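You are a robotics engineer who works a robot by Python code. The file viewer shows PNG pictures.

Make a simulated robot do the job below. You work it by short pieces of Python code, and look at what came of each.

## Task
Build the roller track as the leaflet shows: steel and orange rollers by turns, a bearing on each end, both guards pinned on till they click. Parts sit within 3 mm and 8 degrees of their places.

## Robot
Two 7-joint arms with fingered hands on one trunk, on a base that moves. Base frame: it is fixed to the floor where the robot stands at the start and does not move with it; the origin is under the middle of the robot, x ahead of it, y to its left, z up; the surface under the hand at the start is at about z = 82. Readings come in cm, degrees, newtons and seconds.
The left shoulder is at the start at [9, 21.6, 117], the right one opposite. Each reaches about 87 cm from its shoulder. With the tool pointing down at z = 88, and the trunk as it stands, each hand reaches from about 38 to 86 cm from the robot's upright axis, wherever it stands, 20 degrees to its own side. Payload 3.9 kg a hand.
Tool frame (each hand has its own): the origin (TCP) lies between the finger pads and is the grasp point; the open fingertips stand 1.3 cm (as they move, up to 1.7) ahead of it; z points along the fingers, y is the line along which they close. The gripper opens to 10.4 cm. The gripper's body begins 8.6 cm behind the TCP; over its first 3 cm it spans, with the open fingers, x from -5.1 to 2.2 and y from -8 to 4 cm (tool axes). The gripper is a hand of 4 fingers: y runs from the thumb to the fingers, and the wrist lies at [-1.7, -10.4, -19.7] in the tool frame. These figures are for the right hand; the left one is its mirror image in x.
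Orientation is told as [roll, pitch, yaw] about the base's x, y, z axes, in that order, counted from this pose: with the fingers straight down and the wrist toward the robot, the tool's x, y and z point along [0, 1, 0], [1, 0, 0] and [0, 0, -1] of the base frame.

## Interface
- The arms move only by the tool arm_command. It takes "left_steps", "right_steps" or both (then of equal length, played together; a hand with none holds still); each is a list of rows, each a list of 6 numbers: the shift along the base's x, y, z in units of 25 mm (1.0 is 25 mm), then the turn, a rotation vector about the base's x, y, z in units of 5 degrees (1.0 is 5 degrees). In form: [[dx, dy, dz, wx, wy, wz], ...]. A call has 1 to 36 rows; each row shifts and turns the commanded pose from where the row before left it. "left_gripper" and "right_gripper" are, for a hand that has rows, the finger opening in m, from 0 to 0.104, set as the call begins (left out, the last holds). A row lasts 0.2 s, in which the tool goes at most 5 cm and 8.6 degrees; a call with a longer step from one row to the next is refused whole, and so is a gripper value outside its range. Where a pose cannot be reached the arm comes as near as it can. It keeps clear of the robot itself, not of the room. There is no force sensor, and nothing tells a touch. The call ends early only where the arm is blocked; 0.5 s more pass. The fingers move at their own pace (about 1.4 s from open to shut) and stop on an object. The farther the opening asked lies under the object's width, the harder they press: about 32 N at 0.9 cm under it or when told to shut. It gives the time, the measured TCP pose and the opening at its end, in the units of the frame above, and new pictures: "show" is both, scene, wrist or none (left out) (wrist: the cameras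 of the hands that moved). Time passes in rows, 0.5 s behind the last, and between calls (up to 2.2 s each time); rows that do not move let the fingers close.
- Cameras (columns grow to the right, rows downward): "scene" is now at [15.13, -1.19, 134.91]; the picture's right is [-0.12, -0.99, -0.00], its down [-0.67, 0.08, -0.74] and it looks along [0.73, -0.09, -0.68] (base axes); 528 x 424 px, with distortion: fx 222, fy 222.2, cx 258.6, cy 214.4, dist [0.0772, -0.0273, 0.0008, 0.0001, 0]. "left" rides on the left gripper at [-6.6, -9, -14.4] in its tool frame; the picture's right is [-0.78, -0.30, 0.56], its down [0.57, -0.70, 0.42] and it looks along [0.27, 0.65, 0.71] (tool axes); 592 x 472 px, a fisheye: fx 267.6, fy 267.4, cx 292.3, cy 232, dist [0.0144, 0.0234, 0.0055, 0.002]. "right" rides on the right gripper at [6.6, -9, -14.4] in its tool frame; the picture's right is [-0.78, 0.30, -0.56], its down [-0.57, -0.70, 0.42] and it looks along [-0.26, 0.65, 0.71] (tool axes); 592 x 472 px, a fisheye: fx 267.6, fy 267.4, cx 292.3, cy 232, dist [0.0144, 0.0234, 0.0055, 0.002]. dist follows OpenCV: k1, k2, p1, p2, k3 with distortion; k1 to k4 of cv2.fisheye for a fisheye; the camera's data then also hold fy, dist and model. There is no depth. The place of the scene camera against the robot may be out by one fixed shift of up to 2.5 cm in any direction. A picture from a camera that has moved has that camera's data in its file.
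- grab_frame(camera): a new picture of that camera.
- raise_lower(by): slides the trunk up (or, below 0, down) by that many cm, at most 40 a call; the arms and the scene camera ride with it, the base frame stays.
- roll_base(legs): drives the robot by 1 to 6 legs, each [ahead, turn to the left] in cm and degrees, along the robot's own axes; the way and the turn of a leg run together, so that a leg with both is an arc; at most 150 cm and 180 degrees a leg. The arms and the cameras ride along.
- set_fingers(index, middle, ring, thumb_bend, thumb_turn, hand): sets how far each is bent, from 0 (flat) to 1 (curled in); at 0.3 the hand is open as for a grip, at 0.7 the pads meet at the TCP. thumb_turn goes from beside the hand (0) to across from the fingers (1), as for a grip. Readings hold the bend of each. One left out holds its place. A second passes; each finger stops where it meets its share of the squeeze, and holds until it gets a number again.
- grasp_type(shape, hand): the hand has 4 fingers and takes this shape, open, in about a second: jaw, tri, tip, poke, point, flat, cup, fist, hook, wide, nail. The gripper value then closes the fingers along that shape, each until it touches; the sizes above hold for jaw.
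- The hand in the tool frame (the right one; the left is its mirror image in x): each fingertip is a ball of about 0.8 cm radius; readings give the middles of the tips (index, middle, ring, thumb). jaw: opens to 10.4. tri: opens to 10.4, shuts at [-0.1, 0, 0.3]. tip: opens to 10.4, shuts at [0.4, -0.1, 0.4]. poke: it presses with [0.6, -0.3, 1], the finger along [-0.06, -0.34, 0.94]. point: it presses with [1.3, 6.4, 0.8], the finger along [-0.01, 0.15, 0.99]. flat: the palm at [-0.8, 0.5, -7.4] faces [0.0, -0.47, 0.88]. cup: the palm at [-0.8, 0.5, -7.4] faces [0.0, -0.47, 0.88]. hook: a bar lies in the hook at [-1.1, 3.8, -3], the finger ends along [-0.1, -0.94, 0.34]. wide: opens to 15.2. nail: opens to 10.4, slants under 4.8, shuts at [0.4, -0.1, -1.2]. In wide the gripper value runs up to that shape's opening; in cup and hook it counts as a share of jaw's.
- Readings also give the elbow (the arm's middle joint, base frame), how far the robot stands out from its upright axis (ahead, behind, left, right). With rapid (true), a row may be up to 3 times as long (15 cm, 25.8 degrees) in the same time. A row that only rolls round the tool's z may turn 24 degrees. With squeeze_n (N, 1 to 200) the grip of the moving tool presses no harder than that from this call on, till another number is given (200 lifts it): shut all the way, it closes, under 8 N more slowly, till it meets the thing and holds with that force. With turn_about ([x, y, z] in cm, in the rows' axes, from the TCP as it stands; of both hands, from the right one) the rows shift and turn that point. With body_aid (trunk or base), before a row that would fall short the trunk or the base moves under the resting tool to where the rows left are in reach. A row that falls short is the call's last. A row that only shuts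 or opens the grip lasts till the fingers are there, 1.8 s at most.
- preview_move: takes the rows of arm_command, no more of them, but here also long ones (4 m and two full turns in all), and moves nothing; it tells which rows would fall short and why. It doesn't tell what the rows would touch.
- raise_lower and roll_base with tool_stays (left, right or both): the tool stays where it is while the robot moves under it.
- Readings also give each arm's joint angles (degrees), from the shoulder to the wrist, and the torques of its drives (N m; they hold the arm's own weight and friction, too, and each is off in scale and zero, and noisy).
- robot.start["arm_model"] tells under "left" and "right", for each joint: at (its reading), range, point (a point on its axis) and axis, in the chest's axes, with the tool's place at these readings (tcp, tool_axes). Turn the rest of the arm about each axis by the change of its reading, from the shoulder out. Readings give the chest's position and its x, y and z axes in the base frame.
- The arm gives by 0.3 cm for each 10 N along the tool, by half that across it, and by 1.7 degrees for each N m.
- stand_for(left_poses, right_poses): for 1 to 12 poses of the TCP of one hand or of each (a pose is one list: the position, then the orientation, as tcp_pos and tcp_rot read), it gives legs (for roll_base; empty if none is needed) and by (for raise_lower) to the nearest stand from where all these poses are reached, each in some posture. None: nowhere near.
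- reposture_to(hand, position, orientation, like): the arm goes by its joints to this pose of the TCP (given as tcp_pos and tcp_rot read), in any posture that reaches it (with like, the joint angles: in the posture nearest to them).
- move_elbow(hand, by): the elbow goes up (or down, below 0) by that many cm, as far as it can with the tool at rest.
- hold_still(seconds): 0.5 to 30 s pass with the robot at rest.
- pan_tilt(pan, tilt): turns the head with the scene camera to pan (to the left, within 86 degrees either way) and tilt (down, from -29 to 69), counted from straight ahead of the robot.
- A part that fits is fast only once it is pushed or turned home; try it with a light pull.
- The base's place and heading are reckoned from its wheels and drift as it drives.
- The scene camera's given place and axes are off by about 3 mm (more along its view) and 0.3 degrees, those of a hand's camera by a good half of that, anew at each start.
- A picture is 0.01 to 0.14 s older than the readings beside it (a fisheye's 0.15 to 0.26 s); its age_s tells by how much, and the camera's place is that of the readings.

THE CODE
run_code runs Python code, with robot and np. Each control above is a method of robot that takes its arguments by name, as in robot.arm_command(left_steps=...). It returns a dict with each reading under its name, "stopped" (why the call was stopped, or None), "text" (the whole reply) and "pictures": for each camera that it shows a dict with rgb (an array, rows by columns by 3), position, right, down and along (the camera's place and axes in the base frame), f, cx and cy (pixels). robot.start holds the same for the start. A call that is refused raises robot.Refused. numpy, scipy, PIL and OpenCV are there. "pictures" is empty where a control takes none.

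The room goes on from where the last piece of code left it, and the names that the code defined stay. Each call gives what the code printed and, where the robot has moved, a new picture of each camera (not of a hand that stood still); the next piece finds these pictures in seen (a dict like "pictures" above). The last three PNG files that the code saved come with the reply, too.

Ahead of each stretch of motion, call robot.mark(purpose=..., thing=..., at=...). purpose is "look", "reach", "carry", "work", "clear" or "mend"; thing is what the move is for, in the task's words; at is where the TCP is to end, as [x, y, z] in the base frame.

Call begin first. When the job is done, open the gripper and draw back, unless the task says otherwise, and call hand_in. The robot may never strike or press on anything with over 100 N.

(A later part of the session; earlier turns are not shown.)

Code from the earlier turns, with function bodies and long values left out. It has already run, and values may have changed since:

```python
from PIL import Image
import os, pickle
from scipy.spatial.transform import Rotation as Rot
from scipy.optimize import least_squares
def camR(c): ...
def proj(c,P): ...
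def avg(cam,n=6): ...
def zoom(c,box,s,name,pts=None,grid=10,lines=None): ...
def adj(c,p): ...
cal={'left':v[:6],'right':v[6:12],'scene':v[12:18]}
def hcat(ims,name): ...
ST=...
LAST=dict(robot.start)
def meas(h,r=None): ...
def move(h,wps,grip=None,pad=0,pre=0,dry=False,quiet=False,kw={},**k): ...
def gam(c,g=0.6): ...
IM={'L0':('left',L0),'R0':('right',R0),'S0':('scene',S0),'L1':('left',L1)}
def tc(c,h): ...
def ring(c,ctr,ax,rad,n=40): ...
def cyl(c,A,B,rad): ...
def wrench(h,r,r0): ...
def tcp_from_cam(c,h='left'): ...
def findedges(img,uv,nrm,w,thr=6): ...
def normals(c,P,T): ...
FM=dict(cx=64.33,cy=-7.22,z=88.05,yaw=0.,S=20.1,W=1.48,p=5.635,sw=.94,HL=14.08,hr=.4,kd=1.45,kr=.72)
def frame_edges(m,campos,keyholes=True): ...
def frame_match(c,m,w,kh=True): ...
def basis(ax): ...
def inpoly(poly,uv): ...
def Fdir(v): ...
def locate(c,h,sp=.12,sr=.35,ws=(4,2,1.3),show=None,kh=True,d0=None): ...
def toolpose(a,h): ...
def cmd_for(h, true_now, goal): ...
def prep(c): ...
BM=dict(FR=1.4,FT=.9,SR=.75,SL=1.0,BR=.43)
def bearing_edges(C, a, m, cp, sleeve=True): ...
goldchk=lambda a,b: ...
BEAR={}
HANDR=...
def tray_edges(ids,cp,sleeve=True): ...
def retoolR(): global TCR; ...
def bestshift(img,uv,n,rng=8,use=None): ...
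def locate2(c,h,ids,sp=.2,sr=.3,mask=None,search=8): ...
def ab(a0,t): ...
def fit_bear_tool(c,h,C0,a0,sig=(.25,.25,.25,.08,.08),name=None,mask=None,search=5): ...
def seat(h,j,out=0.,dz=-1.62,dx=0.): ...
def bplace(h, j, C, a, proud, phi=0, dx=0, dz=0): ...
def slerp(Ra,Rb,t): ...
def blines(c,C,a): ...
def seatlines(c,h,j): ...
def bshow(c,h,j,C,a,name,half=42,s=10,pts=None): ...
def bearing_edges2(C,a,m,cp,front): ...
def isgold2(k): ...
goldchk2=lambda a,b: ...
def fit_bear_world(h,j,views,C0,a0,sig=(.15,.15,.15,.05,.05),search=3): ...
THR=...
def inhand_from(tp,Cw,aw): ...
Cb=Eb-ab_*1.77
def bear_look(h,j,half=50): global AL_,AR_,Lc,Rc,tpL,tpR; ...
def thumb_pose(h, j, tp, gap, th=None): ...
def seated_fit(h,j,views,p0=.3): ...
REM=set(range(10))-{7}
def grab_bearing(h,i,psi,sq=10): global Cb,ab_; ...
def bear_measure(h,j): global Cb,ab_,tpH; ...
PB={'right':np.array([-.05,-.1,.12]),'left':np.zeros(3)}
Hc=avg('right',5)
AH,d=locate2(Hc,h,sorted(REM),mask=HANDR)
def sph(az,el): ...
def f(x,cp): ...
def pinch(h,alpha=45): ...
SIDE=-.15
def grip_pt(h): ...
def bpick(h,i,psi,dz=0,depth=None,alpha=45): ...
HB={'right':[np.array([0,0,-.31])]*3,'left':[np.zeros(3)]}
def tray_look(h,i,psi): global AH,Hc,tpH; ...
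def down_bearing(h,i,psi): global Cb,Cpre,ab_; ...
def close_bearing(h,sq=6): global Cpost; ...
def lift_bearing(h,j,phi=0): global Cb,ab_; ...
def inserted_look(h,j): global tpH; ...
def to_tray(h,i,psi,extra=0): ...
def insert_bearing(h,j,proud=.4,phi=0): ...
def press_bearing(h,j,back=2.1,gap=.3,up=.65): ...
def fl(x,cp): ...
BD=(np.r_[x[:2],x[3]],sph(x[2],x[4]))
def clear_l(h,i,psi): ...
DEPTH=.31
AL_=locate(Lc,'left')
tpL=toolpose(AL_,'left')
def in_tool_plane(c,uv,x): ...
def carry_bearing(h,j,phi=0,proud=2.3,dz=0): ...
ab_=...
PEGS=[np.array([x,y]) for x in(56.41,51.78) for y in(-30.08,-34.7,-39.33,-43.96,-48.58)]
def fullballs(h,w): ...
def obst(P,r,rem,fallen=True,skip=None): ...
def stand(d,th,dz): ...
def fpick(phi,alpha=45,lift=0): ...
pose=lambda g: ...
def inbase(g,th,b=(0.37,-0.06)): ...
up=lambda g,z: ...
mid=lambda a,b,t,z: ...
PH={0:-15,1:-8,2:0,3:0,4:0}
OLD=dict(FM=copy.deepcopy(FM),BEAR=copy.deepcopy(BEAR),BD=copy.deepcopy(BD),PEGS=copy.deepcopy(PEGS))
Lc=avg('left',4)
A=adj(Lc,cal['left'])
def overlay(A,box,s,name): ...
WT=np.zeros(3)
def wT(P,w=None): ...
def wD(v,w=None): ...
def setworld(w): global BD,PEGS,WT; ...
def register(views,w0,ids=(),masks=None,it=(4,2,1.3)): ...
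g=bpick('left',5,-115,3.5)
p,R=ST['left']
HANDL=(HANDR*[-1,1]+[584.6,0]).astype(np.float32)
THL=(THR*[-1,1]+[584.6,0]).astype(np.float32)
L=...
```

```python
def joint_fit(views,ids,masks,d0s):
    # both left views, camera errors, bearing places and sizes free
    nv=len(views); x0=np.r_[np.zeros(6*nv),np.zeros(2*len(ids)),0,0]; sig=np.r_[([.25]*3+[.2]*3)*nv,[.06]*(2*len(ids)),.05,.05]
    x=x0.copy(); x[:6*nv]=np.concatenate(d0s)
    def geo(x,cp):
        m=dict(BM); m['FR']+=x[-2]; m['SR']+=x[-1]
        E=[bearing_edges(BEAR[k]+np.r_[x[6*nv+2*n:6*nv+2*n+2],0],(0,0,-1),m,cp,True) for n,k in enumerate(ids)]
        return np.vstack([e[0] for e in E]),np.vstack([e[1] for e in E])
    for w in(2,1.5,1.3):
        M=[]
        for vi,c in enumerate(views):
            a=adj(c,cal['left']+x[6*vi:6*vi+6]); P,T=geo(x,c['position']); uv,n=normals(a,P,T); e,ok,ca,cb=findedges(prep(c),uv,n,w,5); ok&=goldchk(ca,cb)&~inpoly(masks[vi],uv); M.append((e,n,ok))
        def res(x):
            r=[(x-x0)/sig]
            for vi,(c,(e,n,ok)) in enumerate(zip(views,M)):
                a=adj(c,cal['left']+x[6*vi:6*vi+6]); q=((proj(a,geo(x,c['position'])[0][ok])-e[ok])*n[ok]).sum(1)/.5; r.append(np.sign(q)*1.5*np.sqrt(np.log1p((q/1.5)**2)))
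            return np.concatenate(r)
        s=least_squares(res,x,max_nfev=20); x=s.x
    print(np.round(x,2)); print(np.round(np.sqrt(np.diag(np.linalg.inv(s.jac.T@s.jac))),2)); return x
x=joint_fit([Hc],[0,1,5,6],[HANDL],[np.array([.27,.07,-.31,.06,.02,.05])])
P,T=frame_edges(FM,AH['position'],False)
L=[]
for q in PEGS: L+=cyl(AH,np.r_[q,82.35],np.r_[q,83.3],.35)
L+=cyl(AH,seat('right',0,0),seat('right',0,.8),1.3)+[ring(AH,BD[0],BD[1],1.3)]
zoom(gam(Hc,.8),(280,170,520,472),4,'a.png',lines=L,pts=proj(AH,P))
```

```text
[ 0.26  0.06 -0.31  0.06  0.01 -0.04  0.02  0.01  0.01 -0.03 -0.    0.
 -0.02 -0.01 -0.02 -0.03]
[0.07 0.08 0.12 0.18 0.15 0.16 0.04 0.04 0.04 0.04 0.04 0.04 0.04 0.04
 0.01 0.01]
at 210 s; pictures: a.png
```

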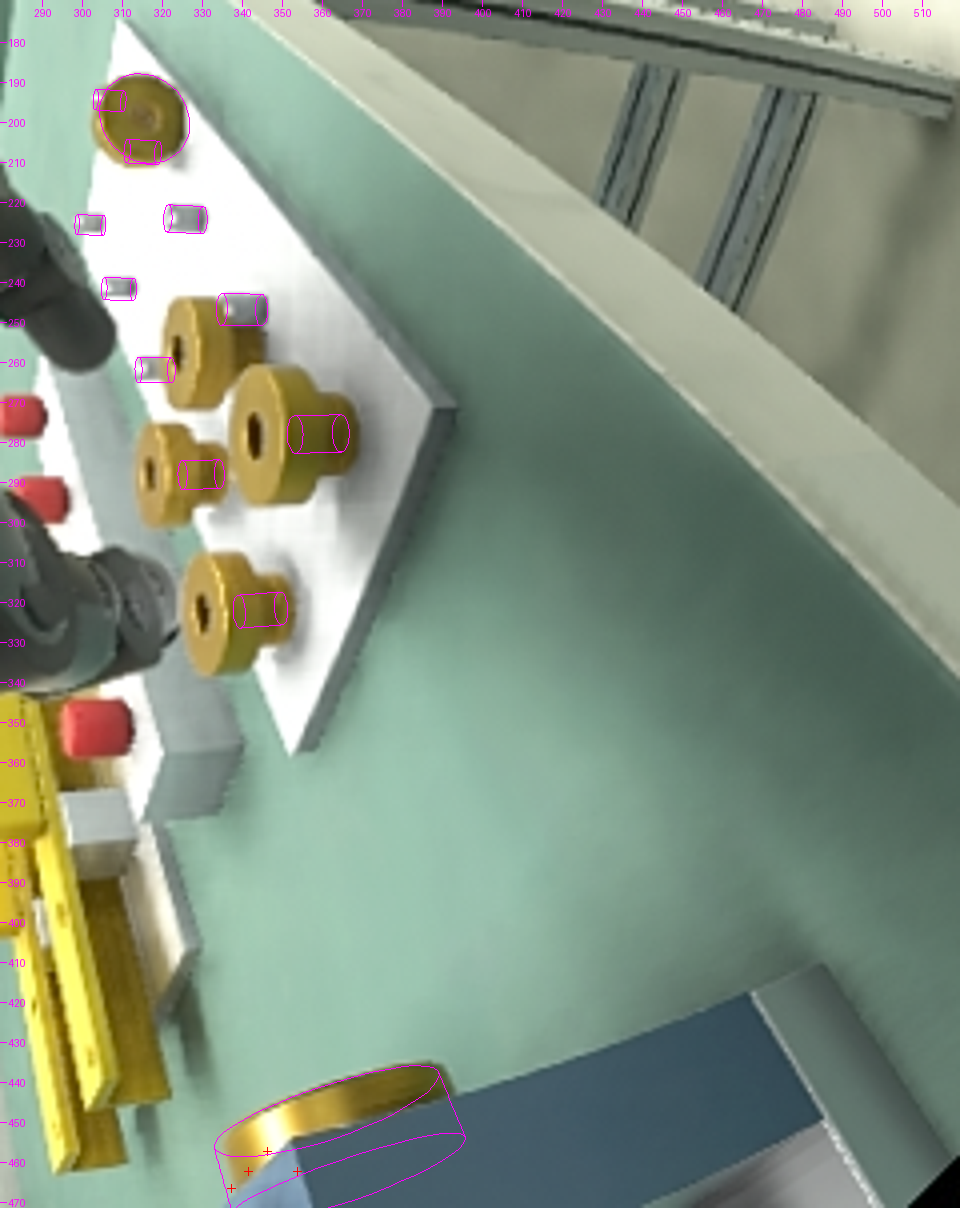

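```python
BM0=dict(BM); BM.update(FR=1.285,SR=.745)
HB['left']=[HB['left'][-1]]
down_bearing('left',5,-115)
T=tc(Cpre,'left'); cx,cy=proj(T,Cb+ab_*.6)[0].astype(int)
ft=np.array(LAST['left_fingertips']); 
zoom(gam(Cpre,.7),(cx-60,cy-60,cx+60,cy+60),7,'a.png',lines=blines(T,Cb,ab_)+[ring(T,ft[k],basis(ft[k]-T['position']),.62) for k in(0,3)])
c=IM['RG']; T=tc(c,'right'); ft=np.array(LAST['right_fingertips'])
zoom(gam(c,.7),(220,225,340,345),7,'b.png',lines=[ring(T,ft[k],basis(ft[k]-T['position']),.62) for k in(0,3)])
hcat([Image.open('a.png'),Image.open('b.png')],'a.png'); os.remove('b.png')
```

```text
left t 211.9 tcp [ 52.39 -29.5   84.45] [43.9, -10.7, -106.8] err [ 0.1   0.12 -0.08] [-0.17  0.14 -0.18] w 3.57 stopped None
locate2 (64, 0.26) d [ 0.34  0.04 -0.17  0.17 -0.05 -0.04]
bearing in hand [-0.18  0.07  0.01] [-0.683 -0.183  0.707] tilt [-0.  -0.1] [0.02 0.03 0.05 0.   0.  ] (44, 0.21)
offset u, side, depth [0.   0.07 0.4 ]
correcting [-0.2   0.09  0.09]
left t 212.6 tcp [ 52.14 -29.45  84.61] [43.9, -10.8, -106.9] err [ 0.05  0.08 -0.01] [-0.27  0.17 -0.28] w 3.57 stopped None
locate2 (68, 0.29) d [ 0.26  0.16 -0.05  0.08  0.01 -0.14]
bearing in hand [-0.17  0.03  0.11] [-0.685 -0.181  0.705] tilt [-0.  -0.1] [0.02 0.03 0.05 0.   0.  ] (44, 0.22)
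offset u, side, depth [-0.03 -0.01  0.34]
at 213 s; pictures: scene, left, a.png
```

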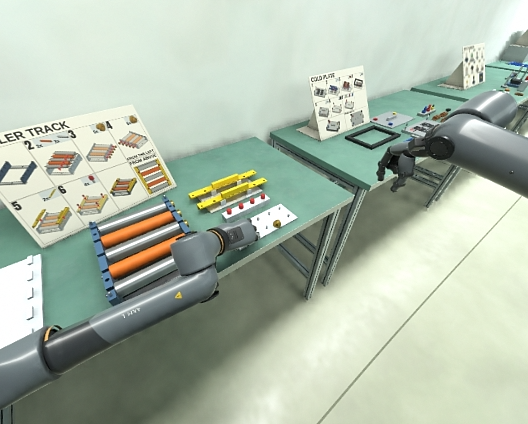

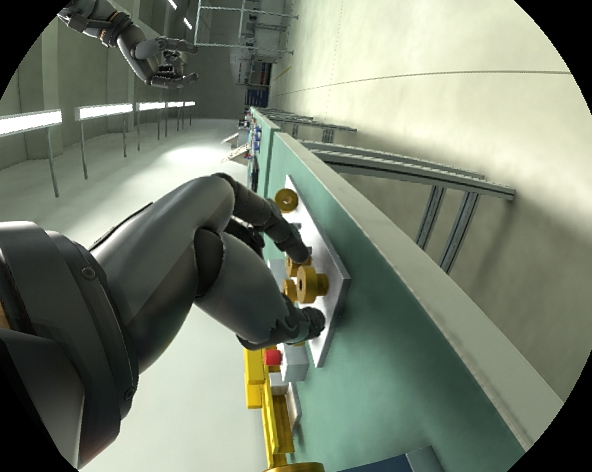

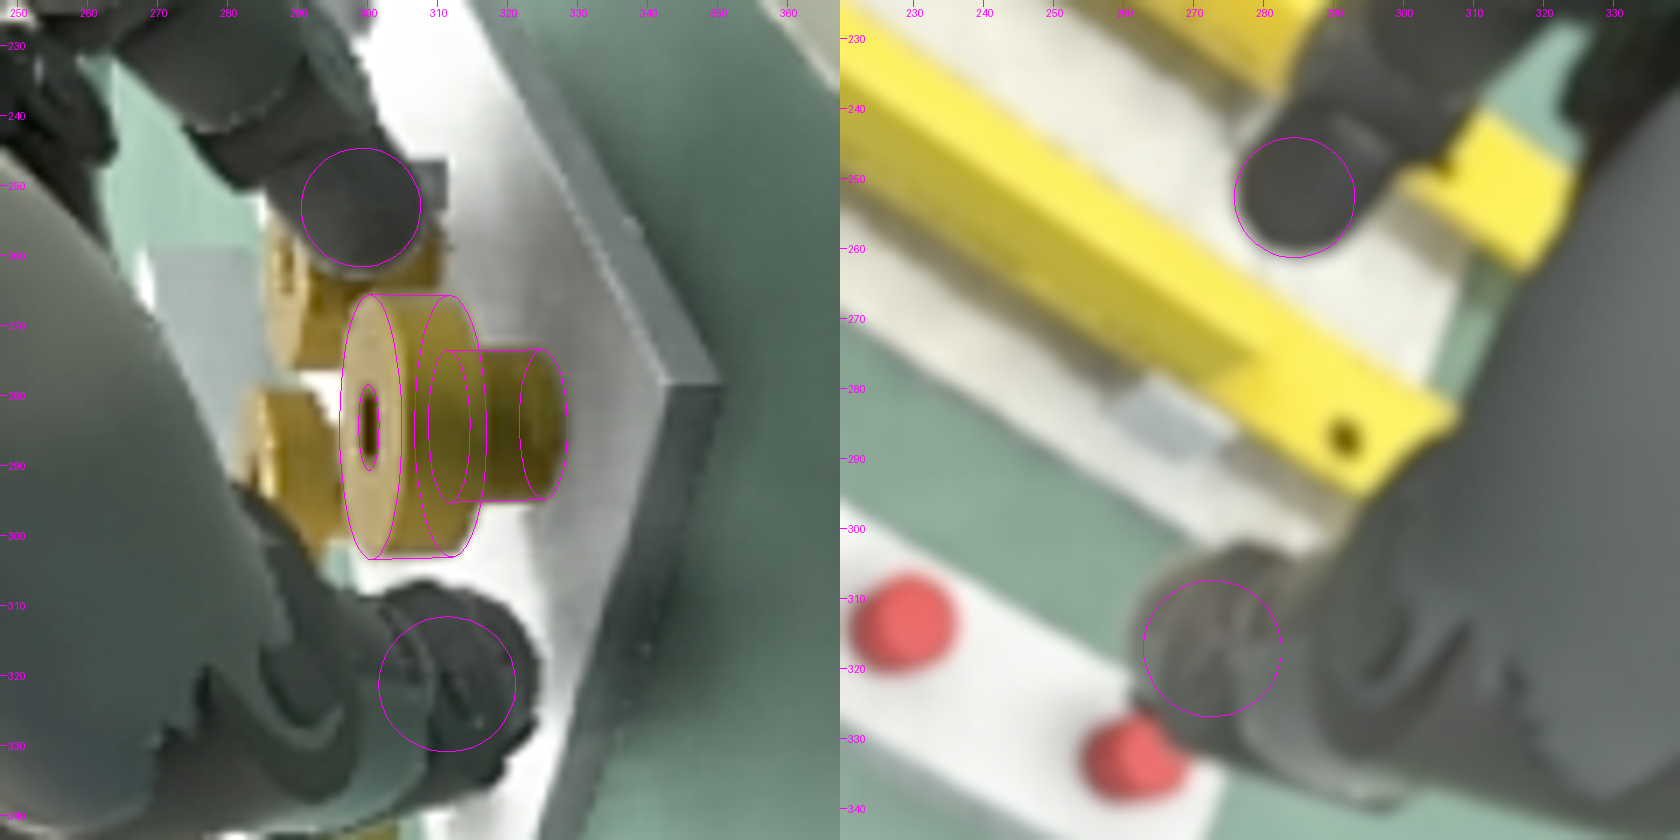

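```python
def offs(h,C):
    c_,u_,a_=pinch(h); s=1 if h=='right' else -1; off=C-c_; return np.round([off@u_,s*off@np.cross(u_,a_),-off@a_],2)
p,R=meas('left'); p=(p+tcp_from_cam(Cpre,'left')[0])/2
Ct,at=inhand_from((p+HB['left'][-1],R),BEAR[5],np.array([0,0,-1.])); print('by reading',offs('left',Ct))
C2,a2=fit_bear_tool(Cpre,'left',Ct,at,sig=(.1,.1,.1,.005,.005),mask=HANDL,search=3); print(offs('left',C2))
C2,a2=fit_bear_tool(Cpre,'left',Ct,at,sig=(1,1,1,.005,.005),mask=HANDL,search=3); print(offs('left',C2))
```

```text
by reading [ 0.08 -0.3   0.27]
bearing in hand [-0.1   0.15  0.28] [-0.68  -0.184  0.709] tilt [-0.1 -0.2] [0.03 0.04 0.06 0.   0.  ] (44, 0.28)
[ 0.07 -0.19  0.28]
bearing in hand [-0.17  0.04  0.12] [-0.681 -0.185  0.708] tilt [-0.  -0.1] [0.04 0.07 0.1  0.   0.  ] (44, 0.21)
[-0.02 -0.02  0.33]
at 213 s; pictures: none, as the robot has not moved
```

```python
Cb=(Cb+np.array([-.1,.15,.28]))/2
g=close_bearing('left')
if g>3.4:
    ok=lift_bearing('left',0,PH[0]); print(ok)
    if ok: REM.discard(5)
```

```text
left t 214.1 tcp [ 52.15 -29.46  84.58] [43.9, -10.6, -106.8] err [ 0.06  0.07 -0.04] [-0.08  0.11 -0.18] w 1.87 stopped None
[-0.81  1.68  0.36] [ 0.09 -1.88  0.27] gap 3.67
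bearing in hand [-0.11  0.17  0.16] [-0.662 -0.214  0.719] tilt [-1.5  1.8] [0.03 0.04 0.07 0.01 0.01] (43, 0.23)
left t 215.7 tcp [ 52.09 -29.51  87.8 ] [43.9, -10.6, -106.8] err [ 0.    0.02 -0.02] [-0.08  0.11 -0.18] w 1.88 stopped None
[-0.81  1.68  0.36] [ 0.09 -1.88  0.27] gap 3.67
bearing in hand [-0.11  0.18  0.17] [-0.663 -0.237  0.71 ] tilt [-1.2  3.2] [0.03 0.05 0.07 0.01 0.01] (38, 0.23)
True
at 216 s; pictures: scene, left, a.png, c.png
```

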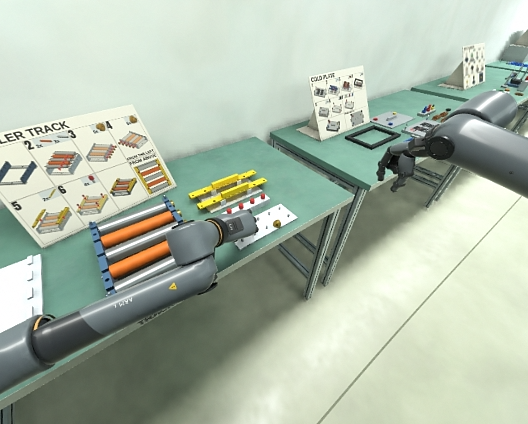

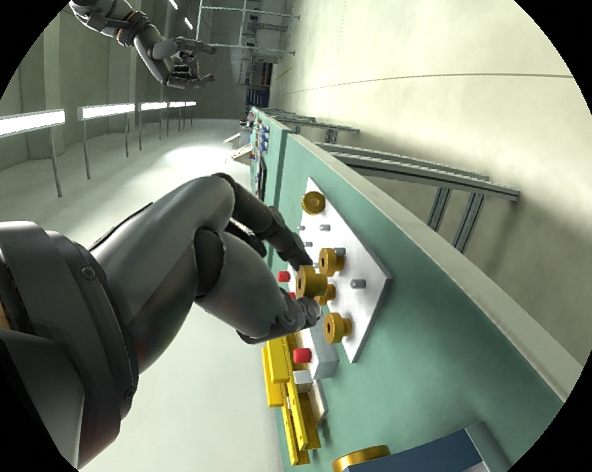

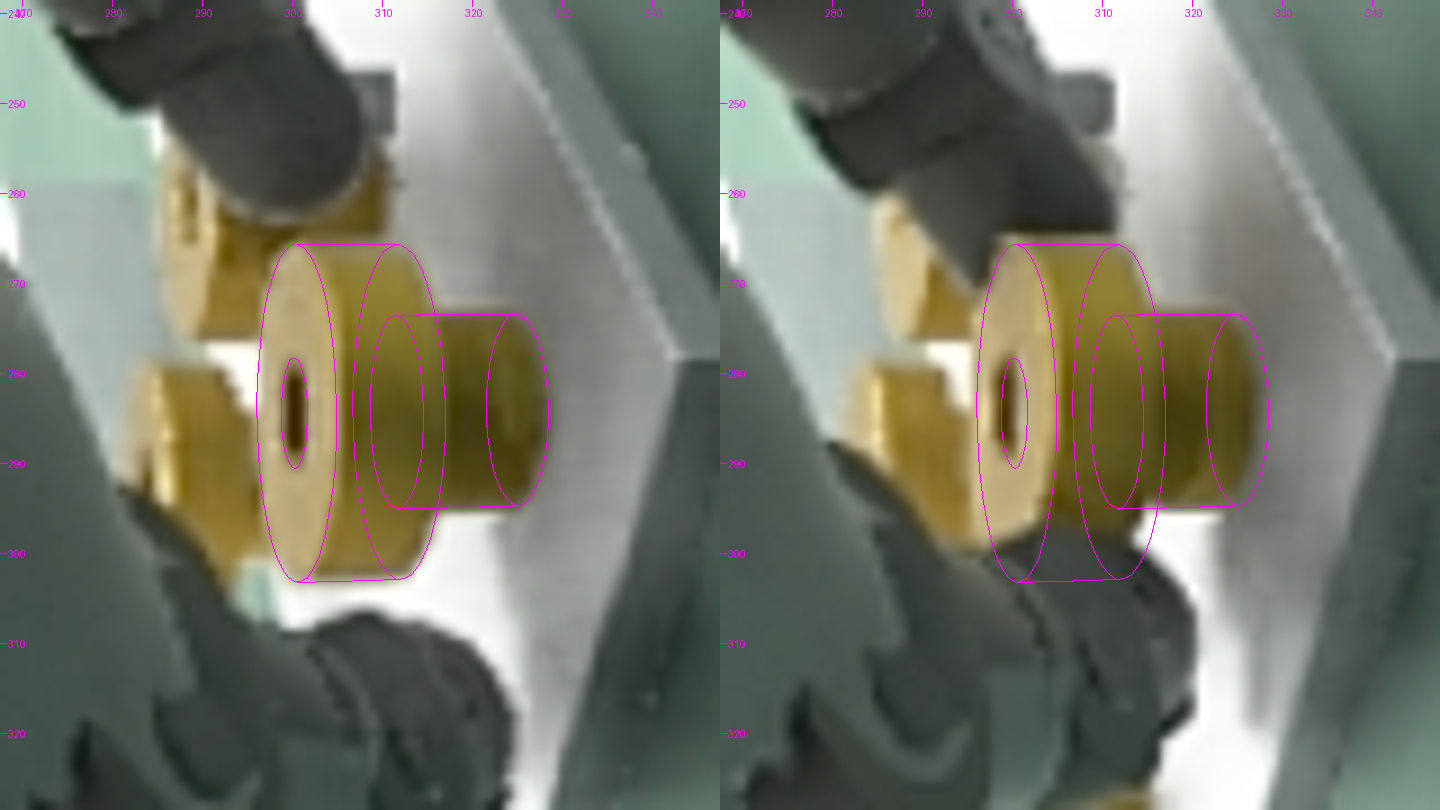

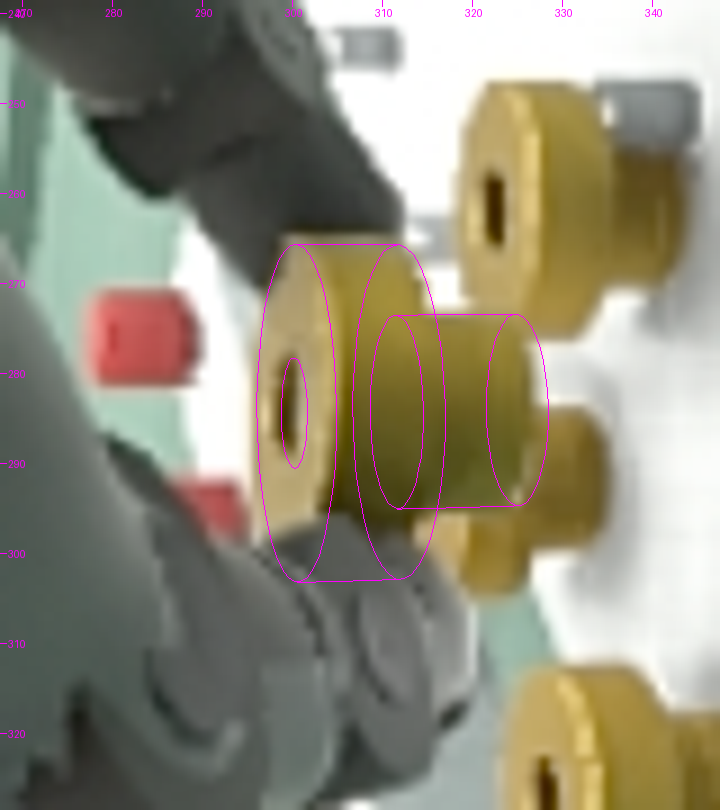

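```python
def l_look():
    global Lc,AL_,tpH,tpL
    Lc=avg('left',4); AL_=locate(Lc,'left',sp=.25,d0=DL[0]); tpH=tpL=toolpose(AL_,'left')
    print('true-read',np.round(tpH[0]-meas('left')[0],2),'true-cmd',np.round(tpH[0]-ST['left'][0],2))
DL=[np.zeros(6)]
def l_measure(j,update=True,sig=(.08,.08,.08,.04,.04),show=True):
    global Cb,ab_
    l_look(); Cw,aw=tpH[0]+tpH[1]@Cb,tpH[1]@ab_
    Cw2,aw2,M=fit_bear_world('left',j,[(AL_,THL)],Cw,aw,sig=sig)
    if show: bshow(AL_,'left',j,Cw2,aw2,'a.png',50,9,pts=M[0][0][M[0][2]])
    C2,a2=inhand_from(tpH,Cw2,aw2); print('in hand',np.round(C2,2),np.round(a2,3),'was',np.round(Cb,2),np.round(ab_,3))
    if update: E=C2+a2*1.77; ab_=basis(a2*.5+ab_*.5); Cb=E-ab_*1.77
    return Cw2,aw2
def l_carry(j,phi,dry=False):
    g=bplace('left',j,Cb,ab_,2.3,phi); g=(g[0]+PB['left'],g[1]); p,R=ST['left']; d=basis((g[0]-p)*[1,1,0])
    wps=[(np.r_[(p+d*2)[:2],92.8],slerp(R,g[1],.08)),(np.r_[g[0][:2]+[0,.5],93.5],slerp(R,g[1],.88)),(g[0]+[0,.5,2.5],g[1]),(g[0],g[1],1.3)]
    if dry: return move('left',wps,dry=True,rnd=2.5)
    r=move('left',wps,pad=2,rnd=2.5); ft=np.array(r['left_fingertips']); print(ft[0],ft[3],'gap',round(np.linalg.norm(ft[0]-ft[3]),2),r['left_joint angles'])
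    l_measure(j)
Cb=np.array([-.11,.18,.17]); ab_=basis([-.665,-.225,.712])
l_carry(0,PH[0],dry=True)
```

```text
25 rows every row is in reach
left fingertips at the last pose, as now bent (base frame): [[54.6, 7.1, 86.2], [52.8, 12.3, 90.0], [51.9, 14.0, 89.4], [51.1, 7.0, 87.1]]
at 216 s; pictures: scene
```

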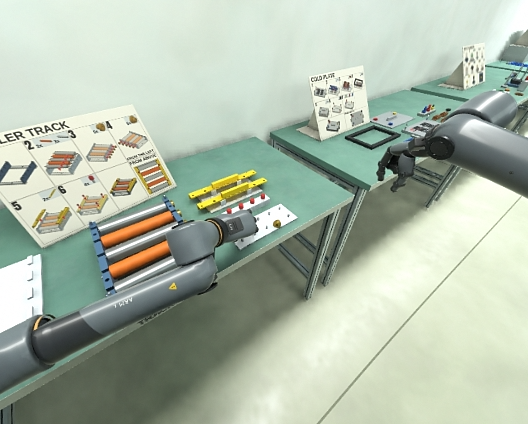

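```python
l_carry(0,PH[0])
```

```text
left t 221.6 tcp [52.91  7.47 86.67] [-41.3, 22.8, 15.2] err [ 0.08 -0.03  0.05] [ 0.08 -0.02  0.23] w 2.0 stopped None
[-0.85  1.51  0.38] [-0.03 -1.91  0.32] gap 3.52 [-47.2, 76.6, 14.7, 139.3, 46.3, -38.9, 107.6]
locate left n 145 med 0.16 d [-0.04 -0.08 -0.11 -0.12  0.16  0.05]
true-read [0.15 0.23 0.05] true-cmd [0.22 0.2  0.11]
sleeve end dx,out,dz [0.22 1.54 0.11] proud 2.51 axis deg x,z [0.2 1.7] [0.02 0.02 0.07 0.01 0.01] (37, 0.33)
in hand [-0.07  0.19  0.19] [-0.684 -0.239  0.689] was [-0.11  0.18  0.17] [-0.665 -0.225  0.712]
at 222 s; pictures: scene, left, a.png
```

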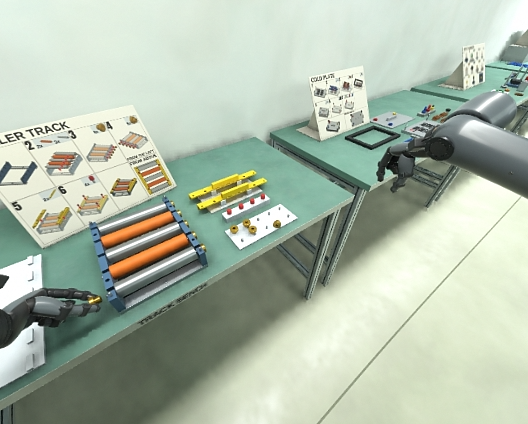

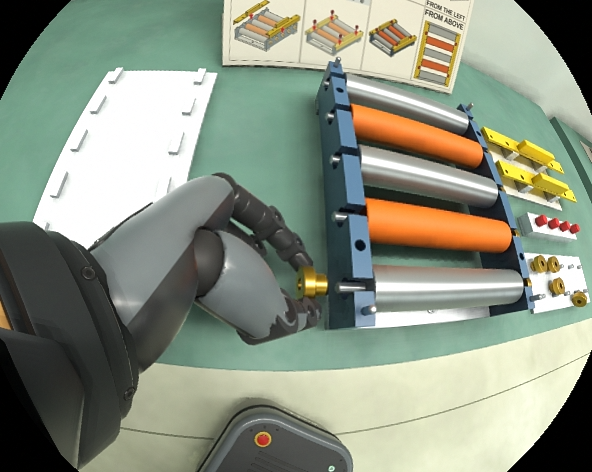

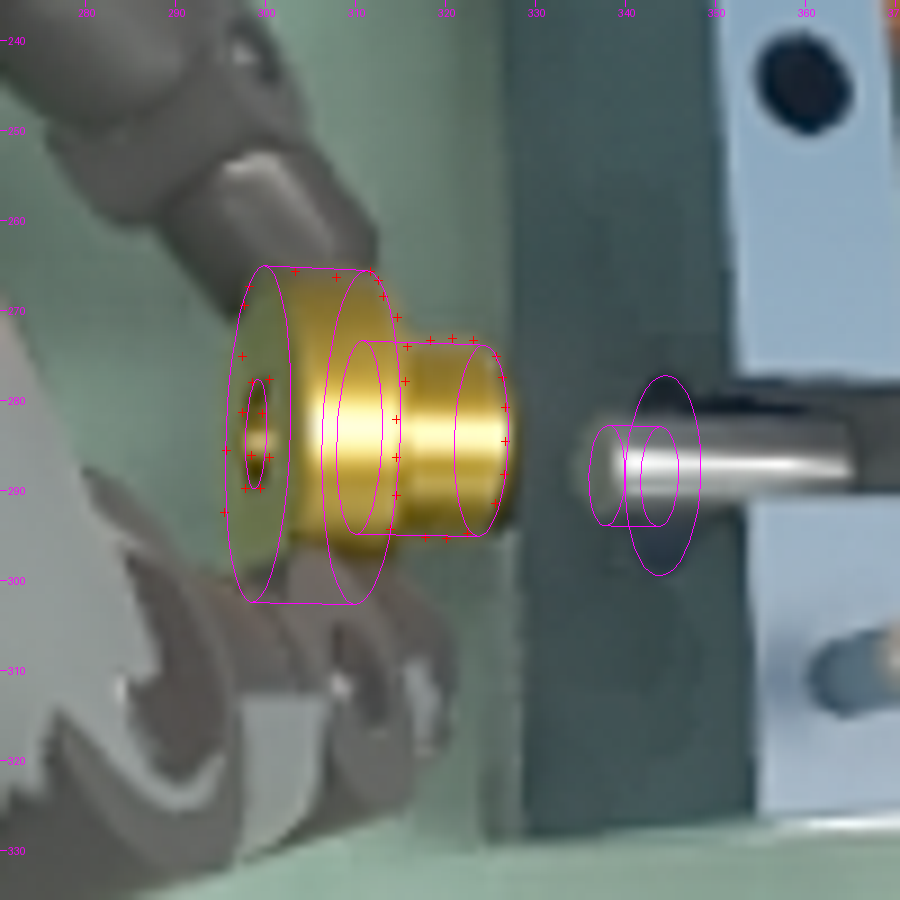

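```python
def l_insert(j,phi,proud=.45,dz=0):
    h='left'; robot.mark(purpose='work',thing='bearing',at=[float(x) for x in np.round(bplace(h,j,Cb,ab_,0,phi)[0],1)])
    hedge=.35*(meas(h)[0]-ST[h][0])
    g1=cmd_for(h,tpH,bplace(h,j,Cb,ab_,1.95,phi,dz=dz)); g2=cmd_for(h,tpH,bplace(h,j,Cb,ab_,proud,phi,dz=dz)); r0=dict(LAST)
    r=move(h,[(g1[0]+hedge,g1[1]),(g2[0]+hedge,g2[1])],v=.45,w=2,pad=2,rnd=.2); ft=np.array(r[h+'_fingertips']); print(ft[0],ft[3],wrench(h,r,r0)[0])
    l_look(); Cw,aw=tpH[0]+tpH[1]@Cb,tpH[1]@ab_; d=Cw-seat(h,j); print('by hand: proud',round(d[1]-.8,2),np.round(d,2))
    Cw2,aw2,M=fit_bear_world(h,j,[(AL_,THL)],Cw,aw,sig=(.08,.12,.06,.06,.06))
    bshow(AL_,h,j,Cw2,aw2,'a.png',50,9,pts=M[0][0][M[0][2]])
PB['left']=np.array([-.15,-.2,-.08])
l_insert(0,PH[0])
```

```text
left t 223.5 tcp [52.73  5.7  86.64] [-40.4, 22.7, 15.1] err [0.06 0.28 0.09] [ 0.18 -0.13 -0.01] w 2.04 stopped None
[-0.85  1.51  0.38] [ 0.22 -1.92  0.22] [-7.8 14.2  5.3]
locate left n 140 med 0.16 d [-0.13 -0.05  0.   -0.18  0.19  0.09]
true-read [0.19 0.13 0.05] true-cmd [0.24 0.4  0.14]
by hand: proud 0.64 [0.03 1.44 0.06]
sleeve end dx,out,dz [-0.03 -0.21  0.05] proud 0.76 axis deg x,z [-3.3  1.5] [0.02 0.02 0.06 0.01 0.02] (33, 0.3)
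at 224 s; pictures: scene, left, a.png
```

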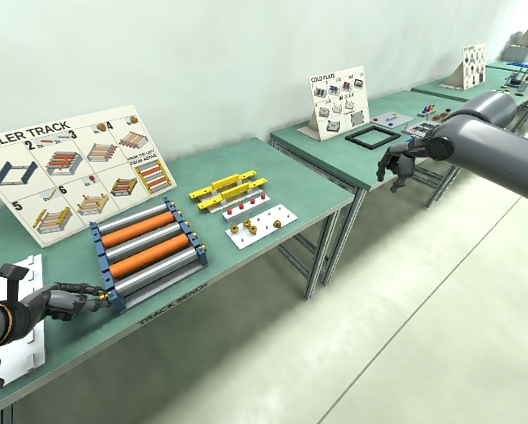

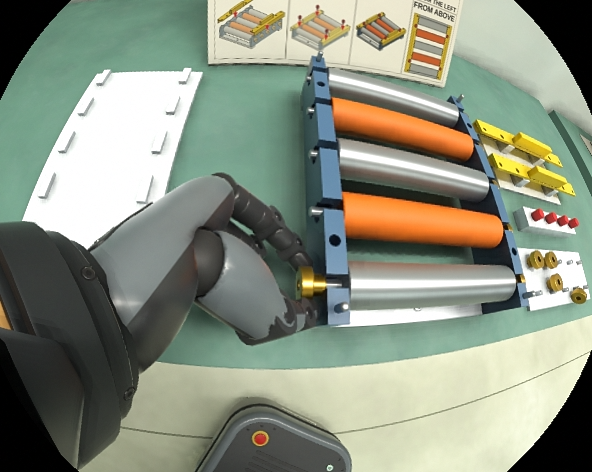

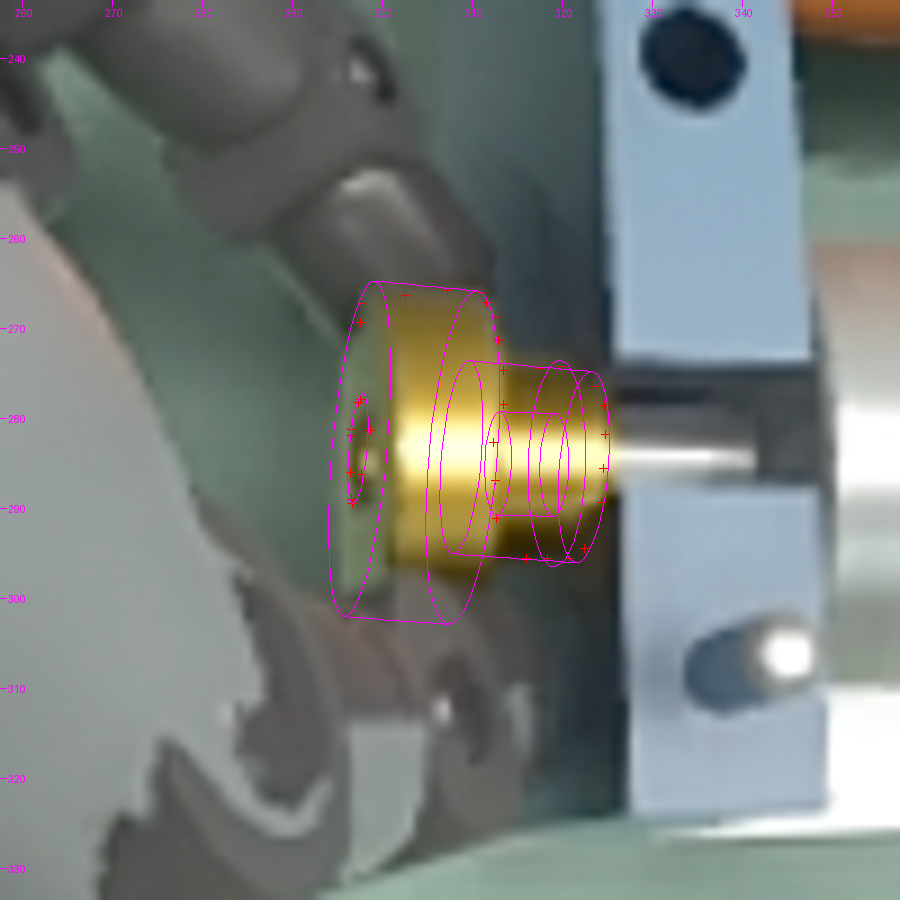

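```python
def l_press(j,phi,back=2.4,gap=.4,up=.65):
    h='left'; p,R=ST[h]; TH=np.array([0,-2.55,.3]); ph=np.radians(phi)
    hedge=.7*(meas(h)[0]-ST[h][0])+up*Fdir([-np.sin(ph),0,np.cos(ph)])
    g=cmd_for(h,tpH,thumb_pose(h,j,tpH,back,TH)); g2=cmd_for(h,tpH,thumb_pose(h,j,tpH,gap,TH)); g=(g[0]+hedge,g[1]); g2=(g2[0]+hedge,g2[1])
    n=Fdir([0,1,0]); r0=dict(LAST)
    r=move(h,[(p+n*((g[0]-p)@n),R),g,(g2[0],g2[1],.45)],grip=3.3,pre=2,v=1.,pad=1,rnd=.45); print(r[h+'_fingertips'][3],wrench(h,r,r0)[0])
    l_look(); Cw,aw=seated_fit(h,j,[(AL_,None)],.1); print('thumb rel seat',np.round(tpH[0]+tpH[1]@np.array(LAST[h+'_fingertips'][3])-seat(h,j),2))
    bshow(AL_,h,j,Cw,aw,'a.png',50,9)
l_press(0,PH[0])
```

```text
left t 227.5 tcp [55.49  6.35 86.29] [-40.4, 22.7, 15.0] err [0.17 0.28 0.01] [ 0.18 -0.13 -0.11] w 3.41 stopped None
[0.17, -2.37, 0.18] [-8.  6.  3.]
locate left n 88 med 0.2 d [-0.07  0.5  -0.27 -0.2   0.07  0.22]
true-read [-0.72  0.09  0.07] true-cmd [-0.55  0.37  0.08]
bearing left 0 proud [-0.12  0.03  0.  ] (5, 0.21) 4
thumb rel seat [-0.5   1.61  0.55]
at 228 s; pictures: scene, left, a.png
```

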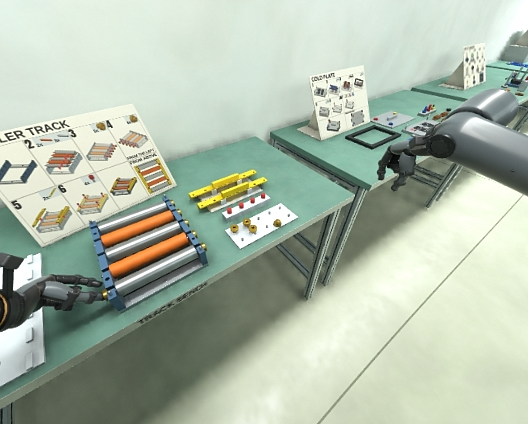

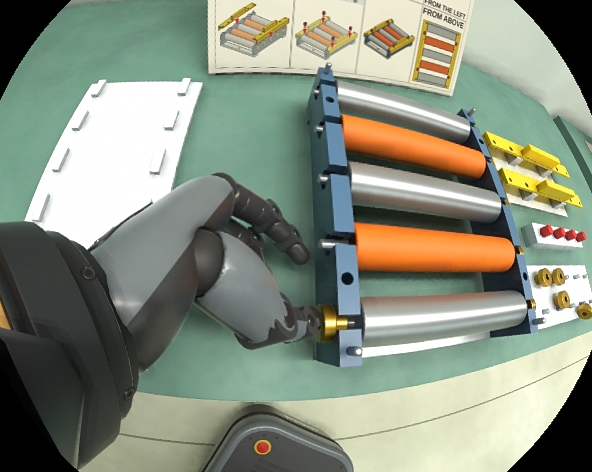

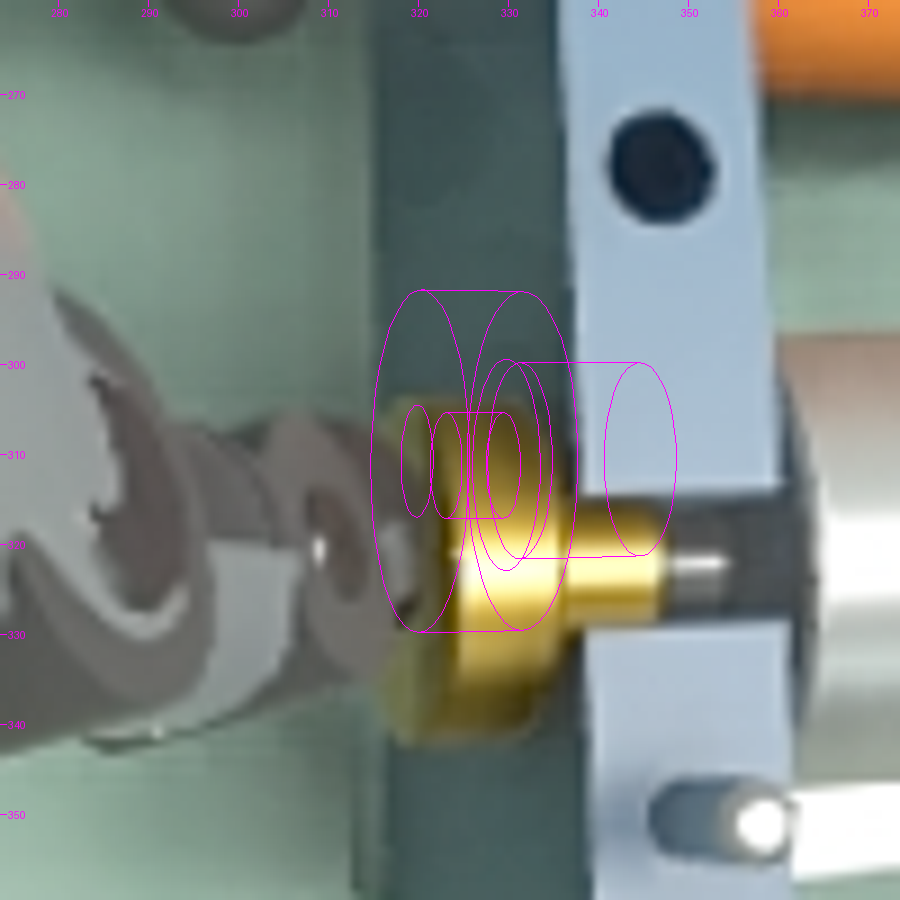

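```python
print(LAST['robot x, y, heading'],LAST['chest position'],LAST['right_tcp_pos'],LAST['left_joint angles'],LAST['left_elbow'])
import io,contextlib
def rlocate(c,h,sp=.25,bias=(0,0,0)):
    best=None; Rc_=camR(c)
    for off in((0,0,0),(.25,0,0),(-.25,0,0),(0,.25,0),(0,-.25,0)):
        d0=np.r_[Rc_@(np.array(bias)+off),0,0,0]
        with contextlib.redirect_stdout(io.StringIO()): a=locate(c,h,sp=sp,d0=d0,ws=(3,2,1.3))
        e,n,ok=frame_match(a,FM,1.3,True); P,T=frame_edges(FM,c['position'],True); q=((proj(a,P[ok])-e[ok])*n[ok]).sum(1); sc=np.exp(-.5*(q/.4)**2).sum()
        if best is None or sc>best[0]: best=(sc,a,ok.sum(),np.median(np.abs(q)))
        if sc>105: break
    print('rlocate',h,'score',round(best[0]),'n',best[2],'med',round(best[3],2),'shift',np.round(best[1]['position']-adj(c,cal[h])['position'],2)); return best[1]
def l_look():
    global Lc,AL_,tpH,tpL
    Lc=avg('left',4); AL_=rlocate(Lc,'left',bias=(.1,.1,0)); tpH=tpL=toolpose(AL_,'left')
    print('true-read',np.round(tpH[0]-meas('left')[0],2),'true-cmd',np.round(tpH[0]-ST['left'][0],2))
l_look(); j=0; Cw,aw=seated_fit('left',j,[(AL_,None)],.1); print('thumb rel seat',np.round(tpH[0]+tpH[1]@np.array(LAST['left_fingertips'][3])-seat('left',j),2))
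bshow(AL_,'left',j,Cw,aw,'a.png',50,9)
```

```text
[0.12, -0.03, -28.8] [0.02, 0.08, 114.51] [34.54, -65.62, 99.4] [-38.7, 82.7, 8.9, 135.2, 48.6, -38.3, 110.4] [25.06, 44.04, 112.46]
rlocate left score 120 n 145 med 0.16 shift [0.25 0.08 0.13]
true-read [0.11 0.13 0.14] true-cmd [0.28 0.42 0.15]
bearing left 0 proud [ 0.01  0.07 -0.02] (21, 0.47) 9
thumb rel seat [0.33 1.65 0.62]
at 228 s; pictures: a.png
```

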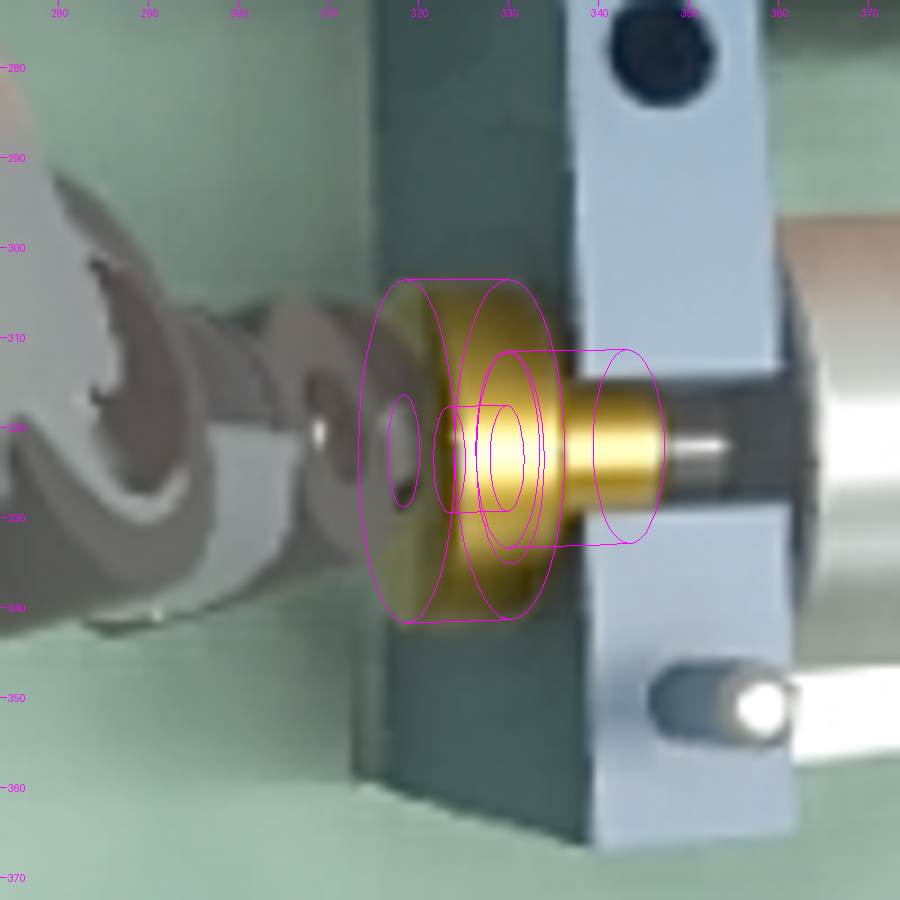

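```python
def l_to_tray(g,dry=False):
    h='left'; p,R=ST[h]; g=(g[0]-np.mean(HB[h][-3:],0),g[1]); d=basis((p-g[0])*[1,1,0])
    wps=[(p+[0,2.2,1.6],R,1.5),(np.r_[p[:2]+[0,1.2],93.8],slerp(R,g[1],.12)),(np.r_[(g[0]+d*3)[:2],93],slerp(R,g[1],.93)),(g[0],g[1],1.6)]
    if dry: return move(h,wps,dry=True)
    return move(h,wps,grip=3.6,pad=2)
def l_fetch(i,psi):
    robot.mark(purpose='reach',thing='bearing',at=[float(x) for x in np.round(bpick('left',i,psi)[0],1)])
    l_to_tray(bpick('left',i,psi,3.5)); tray_look('left',i,psi)
    L=[]
    for k in REM: L+=cyl(AH,BEAR[k],BEAR[k]-[0,0,.8],1.3)
    for q in PEGS: L+=cyl(AH,np.r_[q,82.35],np.r_[q,83.3],.35)
    zoom(gam(Hc,.8),(240,160,420,380),4.5,'b.png',lines=L)
l_to_tray(bpick('left',6,-62,3.5),dry=True)
```

```text
22 rows every row is in reach
left fingertips at the last pose, as now bent (base frame): [[54.6, -36.3, 87.6], [51.0, -34.7, 92.0], [51.2, -33.6, 93.8], [52.3, -32.0, 87.6]]
at 228 s; pictures: scene
```

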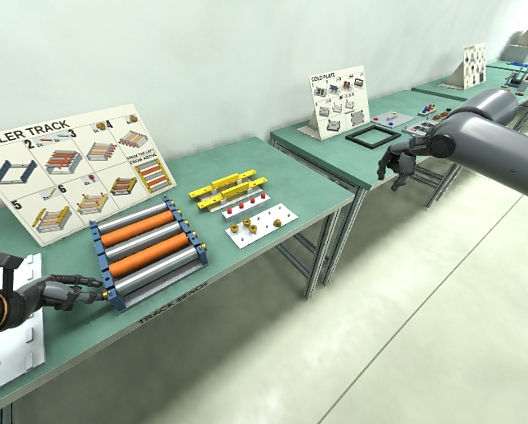

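```python
l_fetch(6,-62)
```

```text
left t 234.1 tcp [ 53.53 -34.27  88.04] [44.1, -10.6, -53.8] err [ 0.05 -0.02  0.  ] [-0.01 -0.09 -0.08] w 3.73 stopped None
locate2 (143, 0.24) d [ 0.12 -0.12 -0.13  0.27 -0.08 -0.18]
true-cmd [ 0.02 -0.   -0.28] true-read [-0.1   0.   -0.19] [-0.97, 2.42, 0.38] [0.07, -2.73, 0.34]
at 234 s; pictures: scene, left, b.png
```

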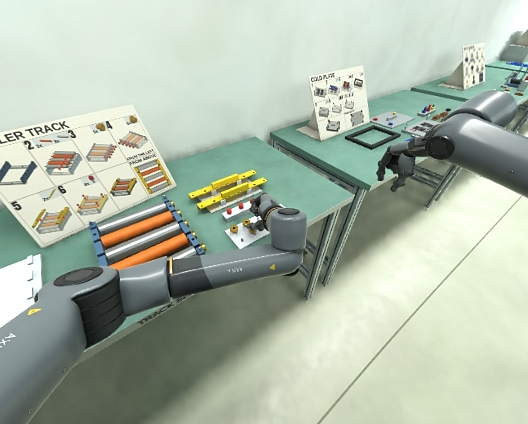

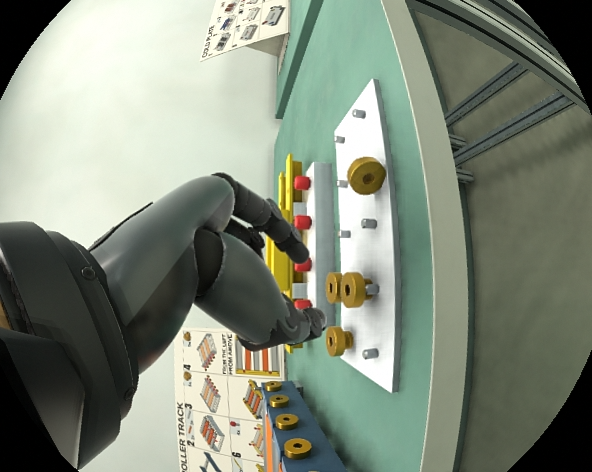

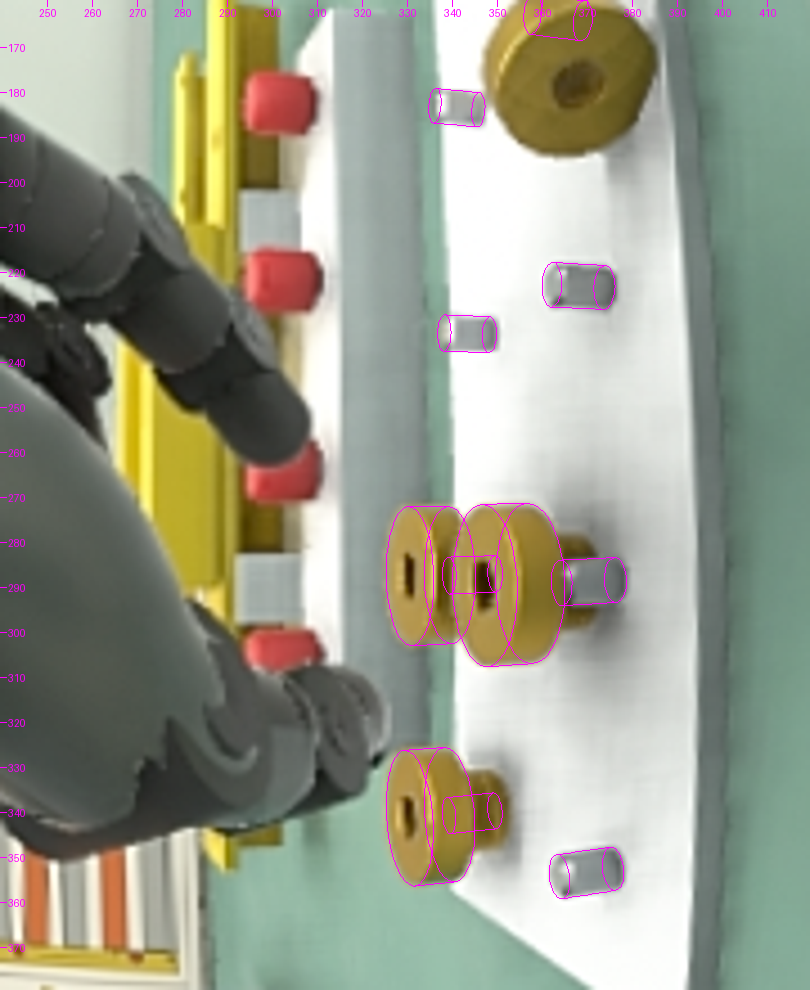

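```python
def l_down(i,psi):
    global Cb,ab_,Cpre
    h='left'; b=HB[h][-1]; goal=bpick(h,i,psi); g=cmd_for(h,tpH,goal); g=(.5*g[0]+.5*(goal[0]-b),slerp(g[1],goal[1],.5))
    move(h,[(g[0]+[0,0,2.2],g[1]),g],v=1.2,pad=2)
    for it in range(2):
        Cpre=avg(h,5); p,R=meas(h); p=(p+tcp_from_cam(Cpre,h)[0])/2
        Ct,at=inhand_from((p+b,Rot.from_matrix(R).as_matrix()),BEAR[i],np.array([0,0,-1.]))
        Cg,ag=fit_bear_tool(Cpre,h,Ct,at,sig=(.1,.1,.1,.005,.005),mask=HANDL,search=3); e=offs(h,Cg); print('by reading',offs(h,Ct),'fit',e)
        if it or (abs(e[1]-SIDE)<.16 and abs(e[2]-DEPTH)<.14 and abs(e[0])<.25): break
        corr=R@(Cg-grip_pt(h)); print('correcting',np.round(corr,2)); p,R=ST[h]; move(h,[(p+corr,R)],v=.5,pad=1)
    Cb,ab_=Cg.copy(),at.copy()
    T=tc(Cpre,h); cx,cy=proj(T,Cb+ab_*.6)[0].astype(int); zoom(gam(Cpre,.7),(cx-60,cy-60,cx+60,cy+60),6,'a.png',lines=blines(T,Cb,ab_))
    return e
HB['left']=HB['left'][-1:]
l_down(6,-62)
```

```text
left t 235.5 tcp [ 53.54 -33.78  84.55] [44.0, -10.6, -53.8] err [ 0.04  0.07 -0.01] [ 0.07 -0.04 -0.06] w 3.73 stopped None
bearing in hand [-0.1   0.21  0.19] [-0.684 -0.181  0.707] tilt [ 0.  -0.1] [0.03 0.04 0.07 0.   0.  ] (39, 0.24)
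by reading [ 0.07 -0.13  0.23] fit [ 0.13 -0.14  0.36]
at 236 s; pictures: scene, left, a.png
```

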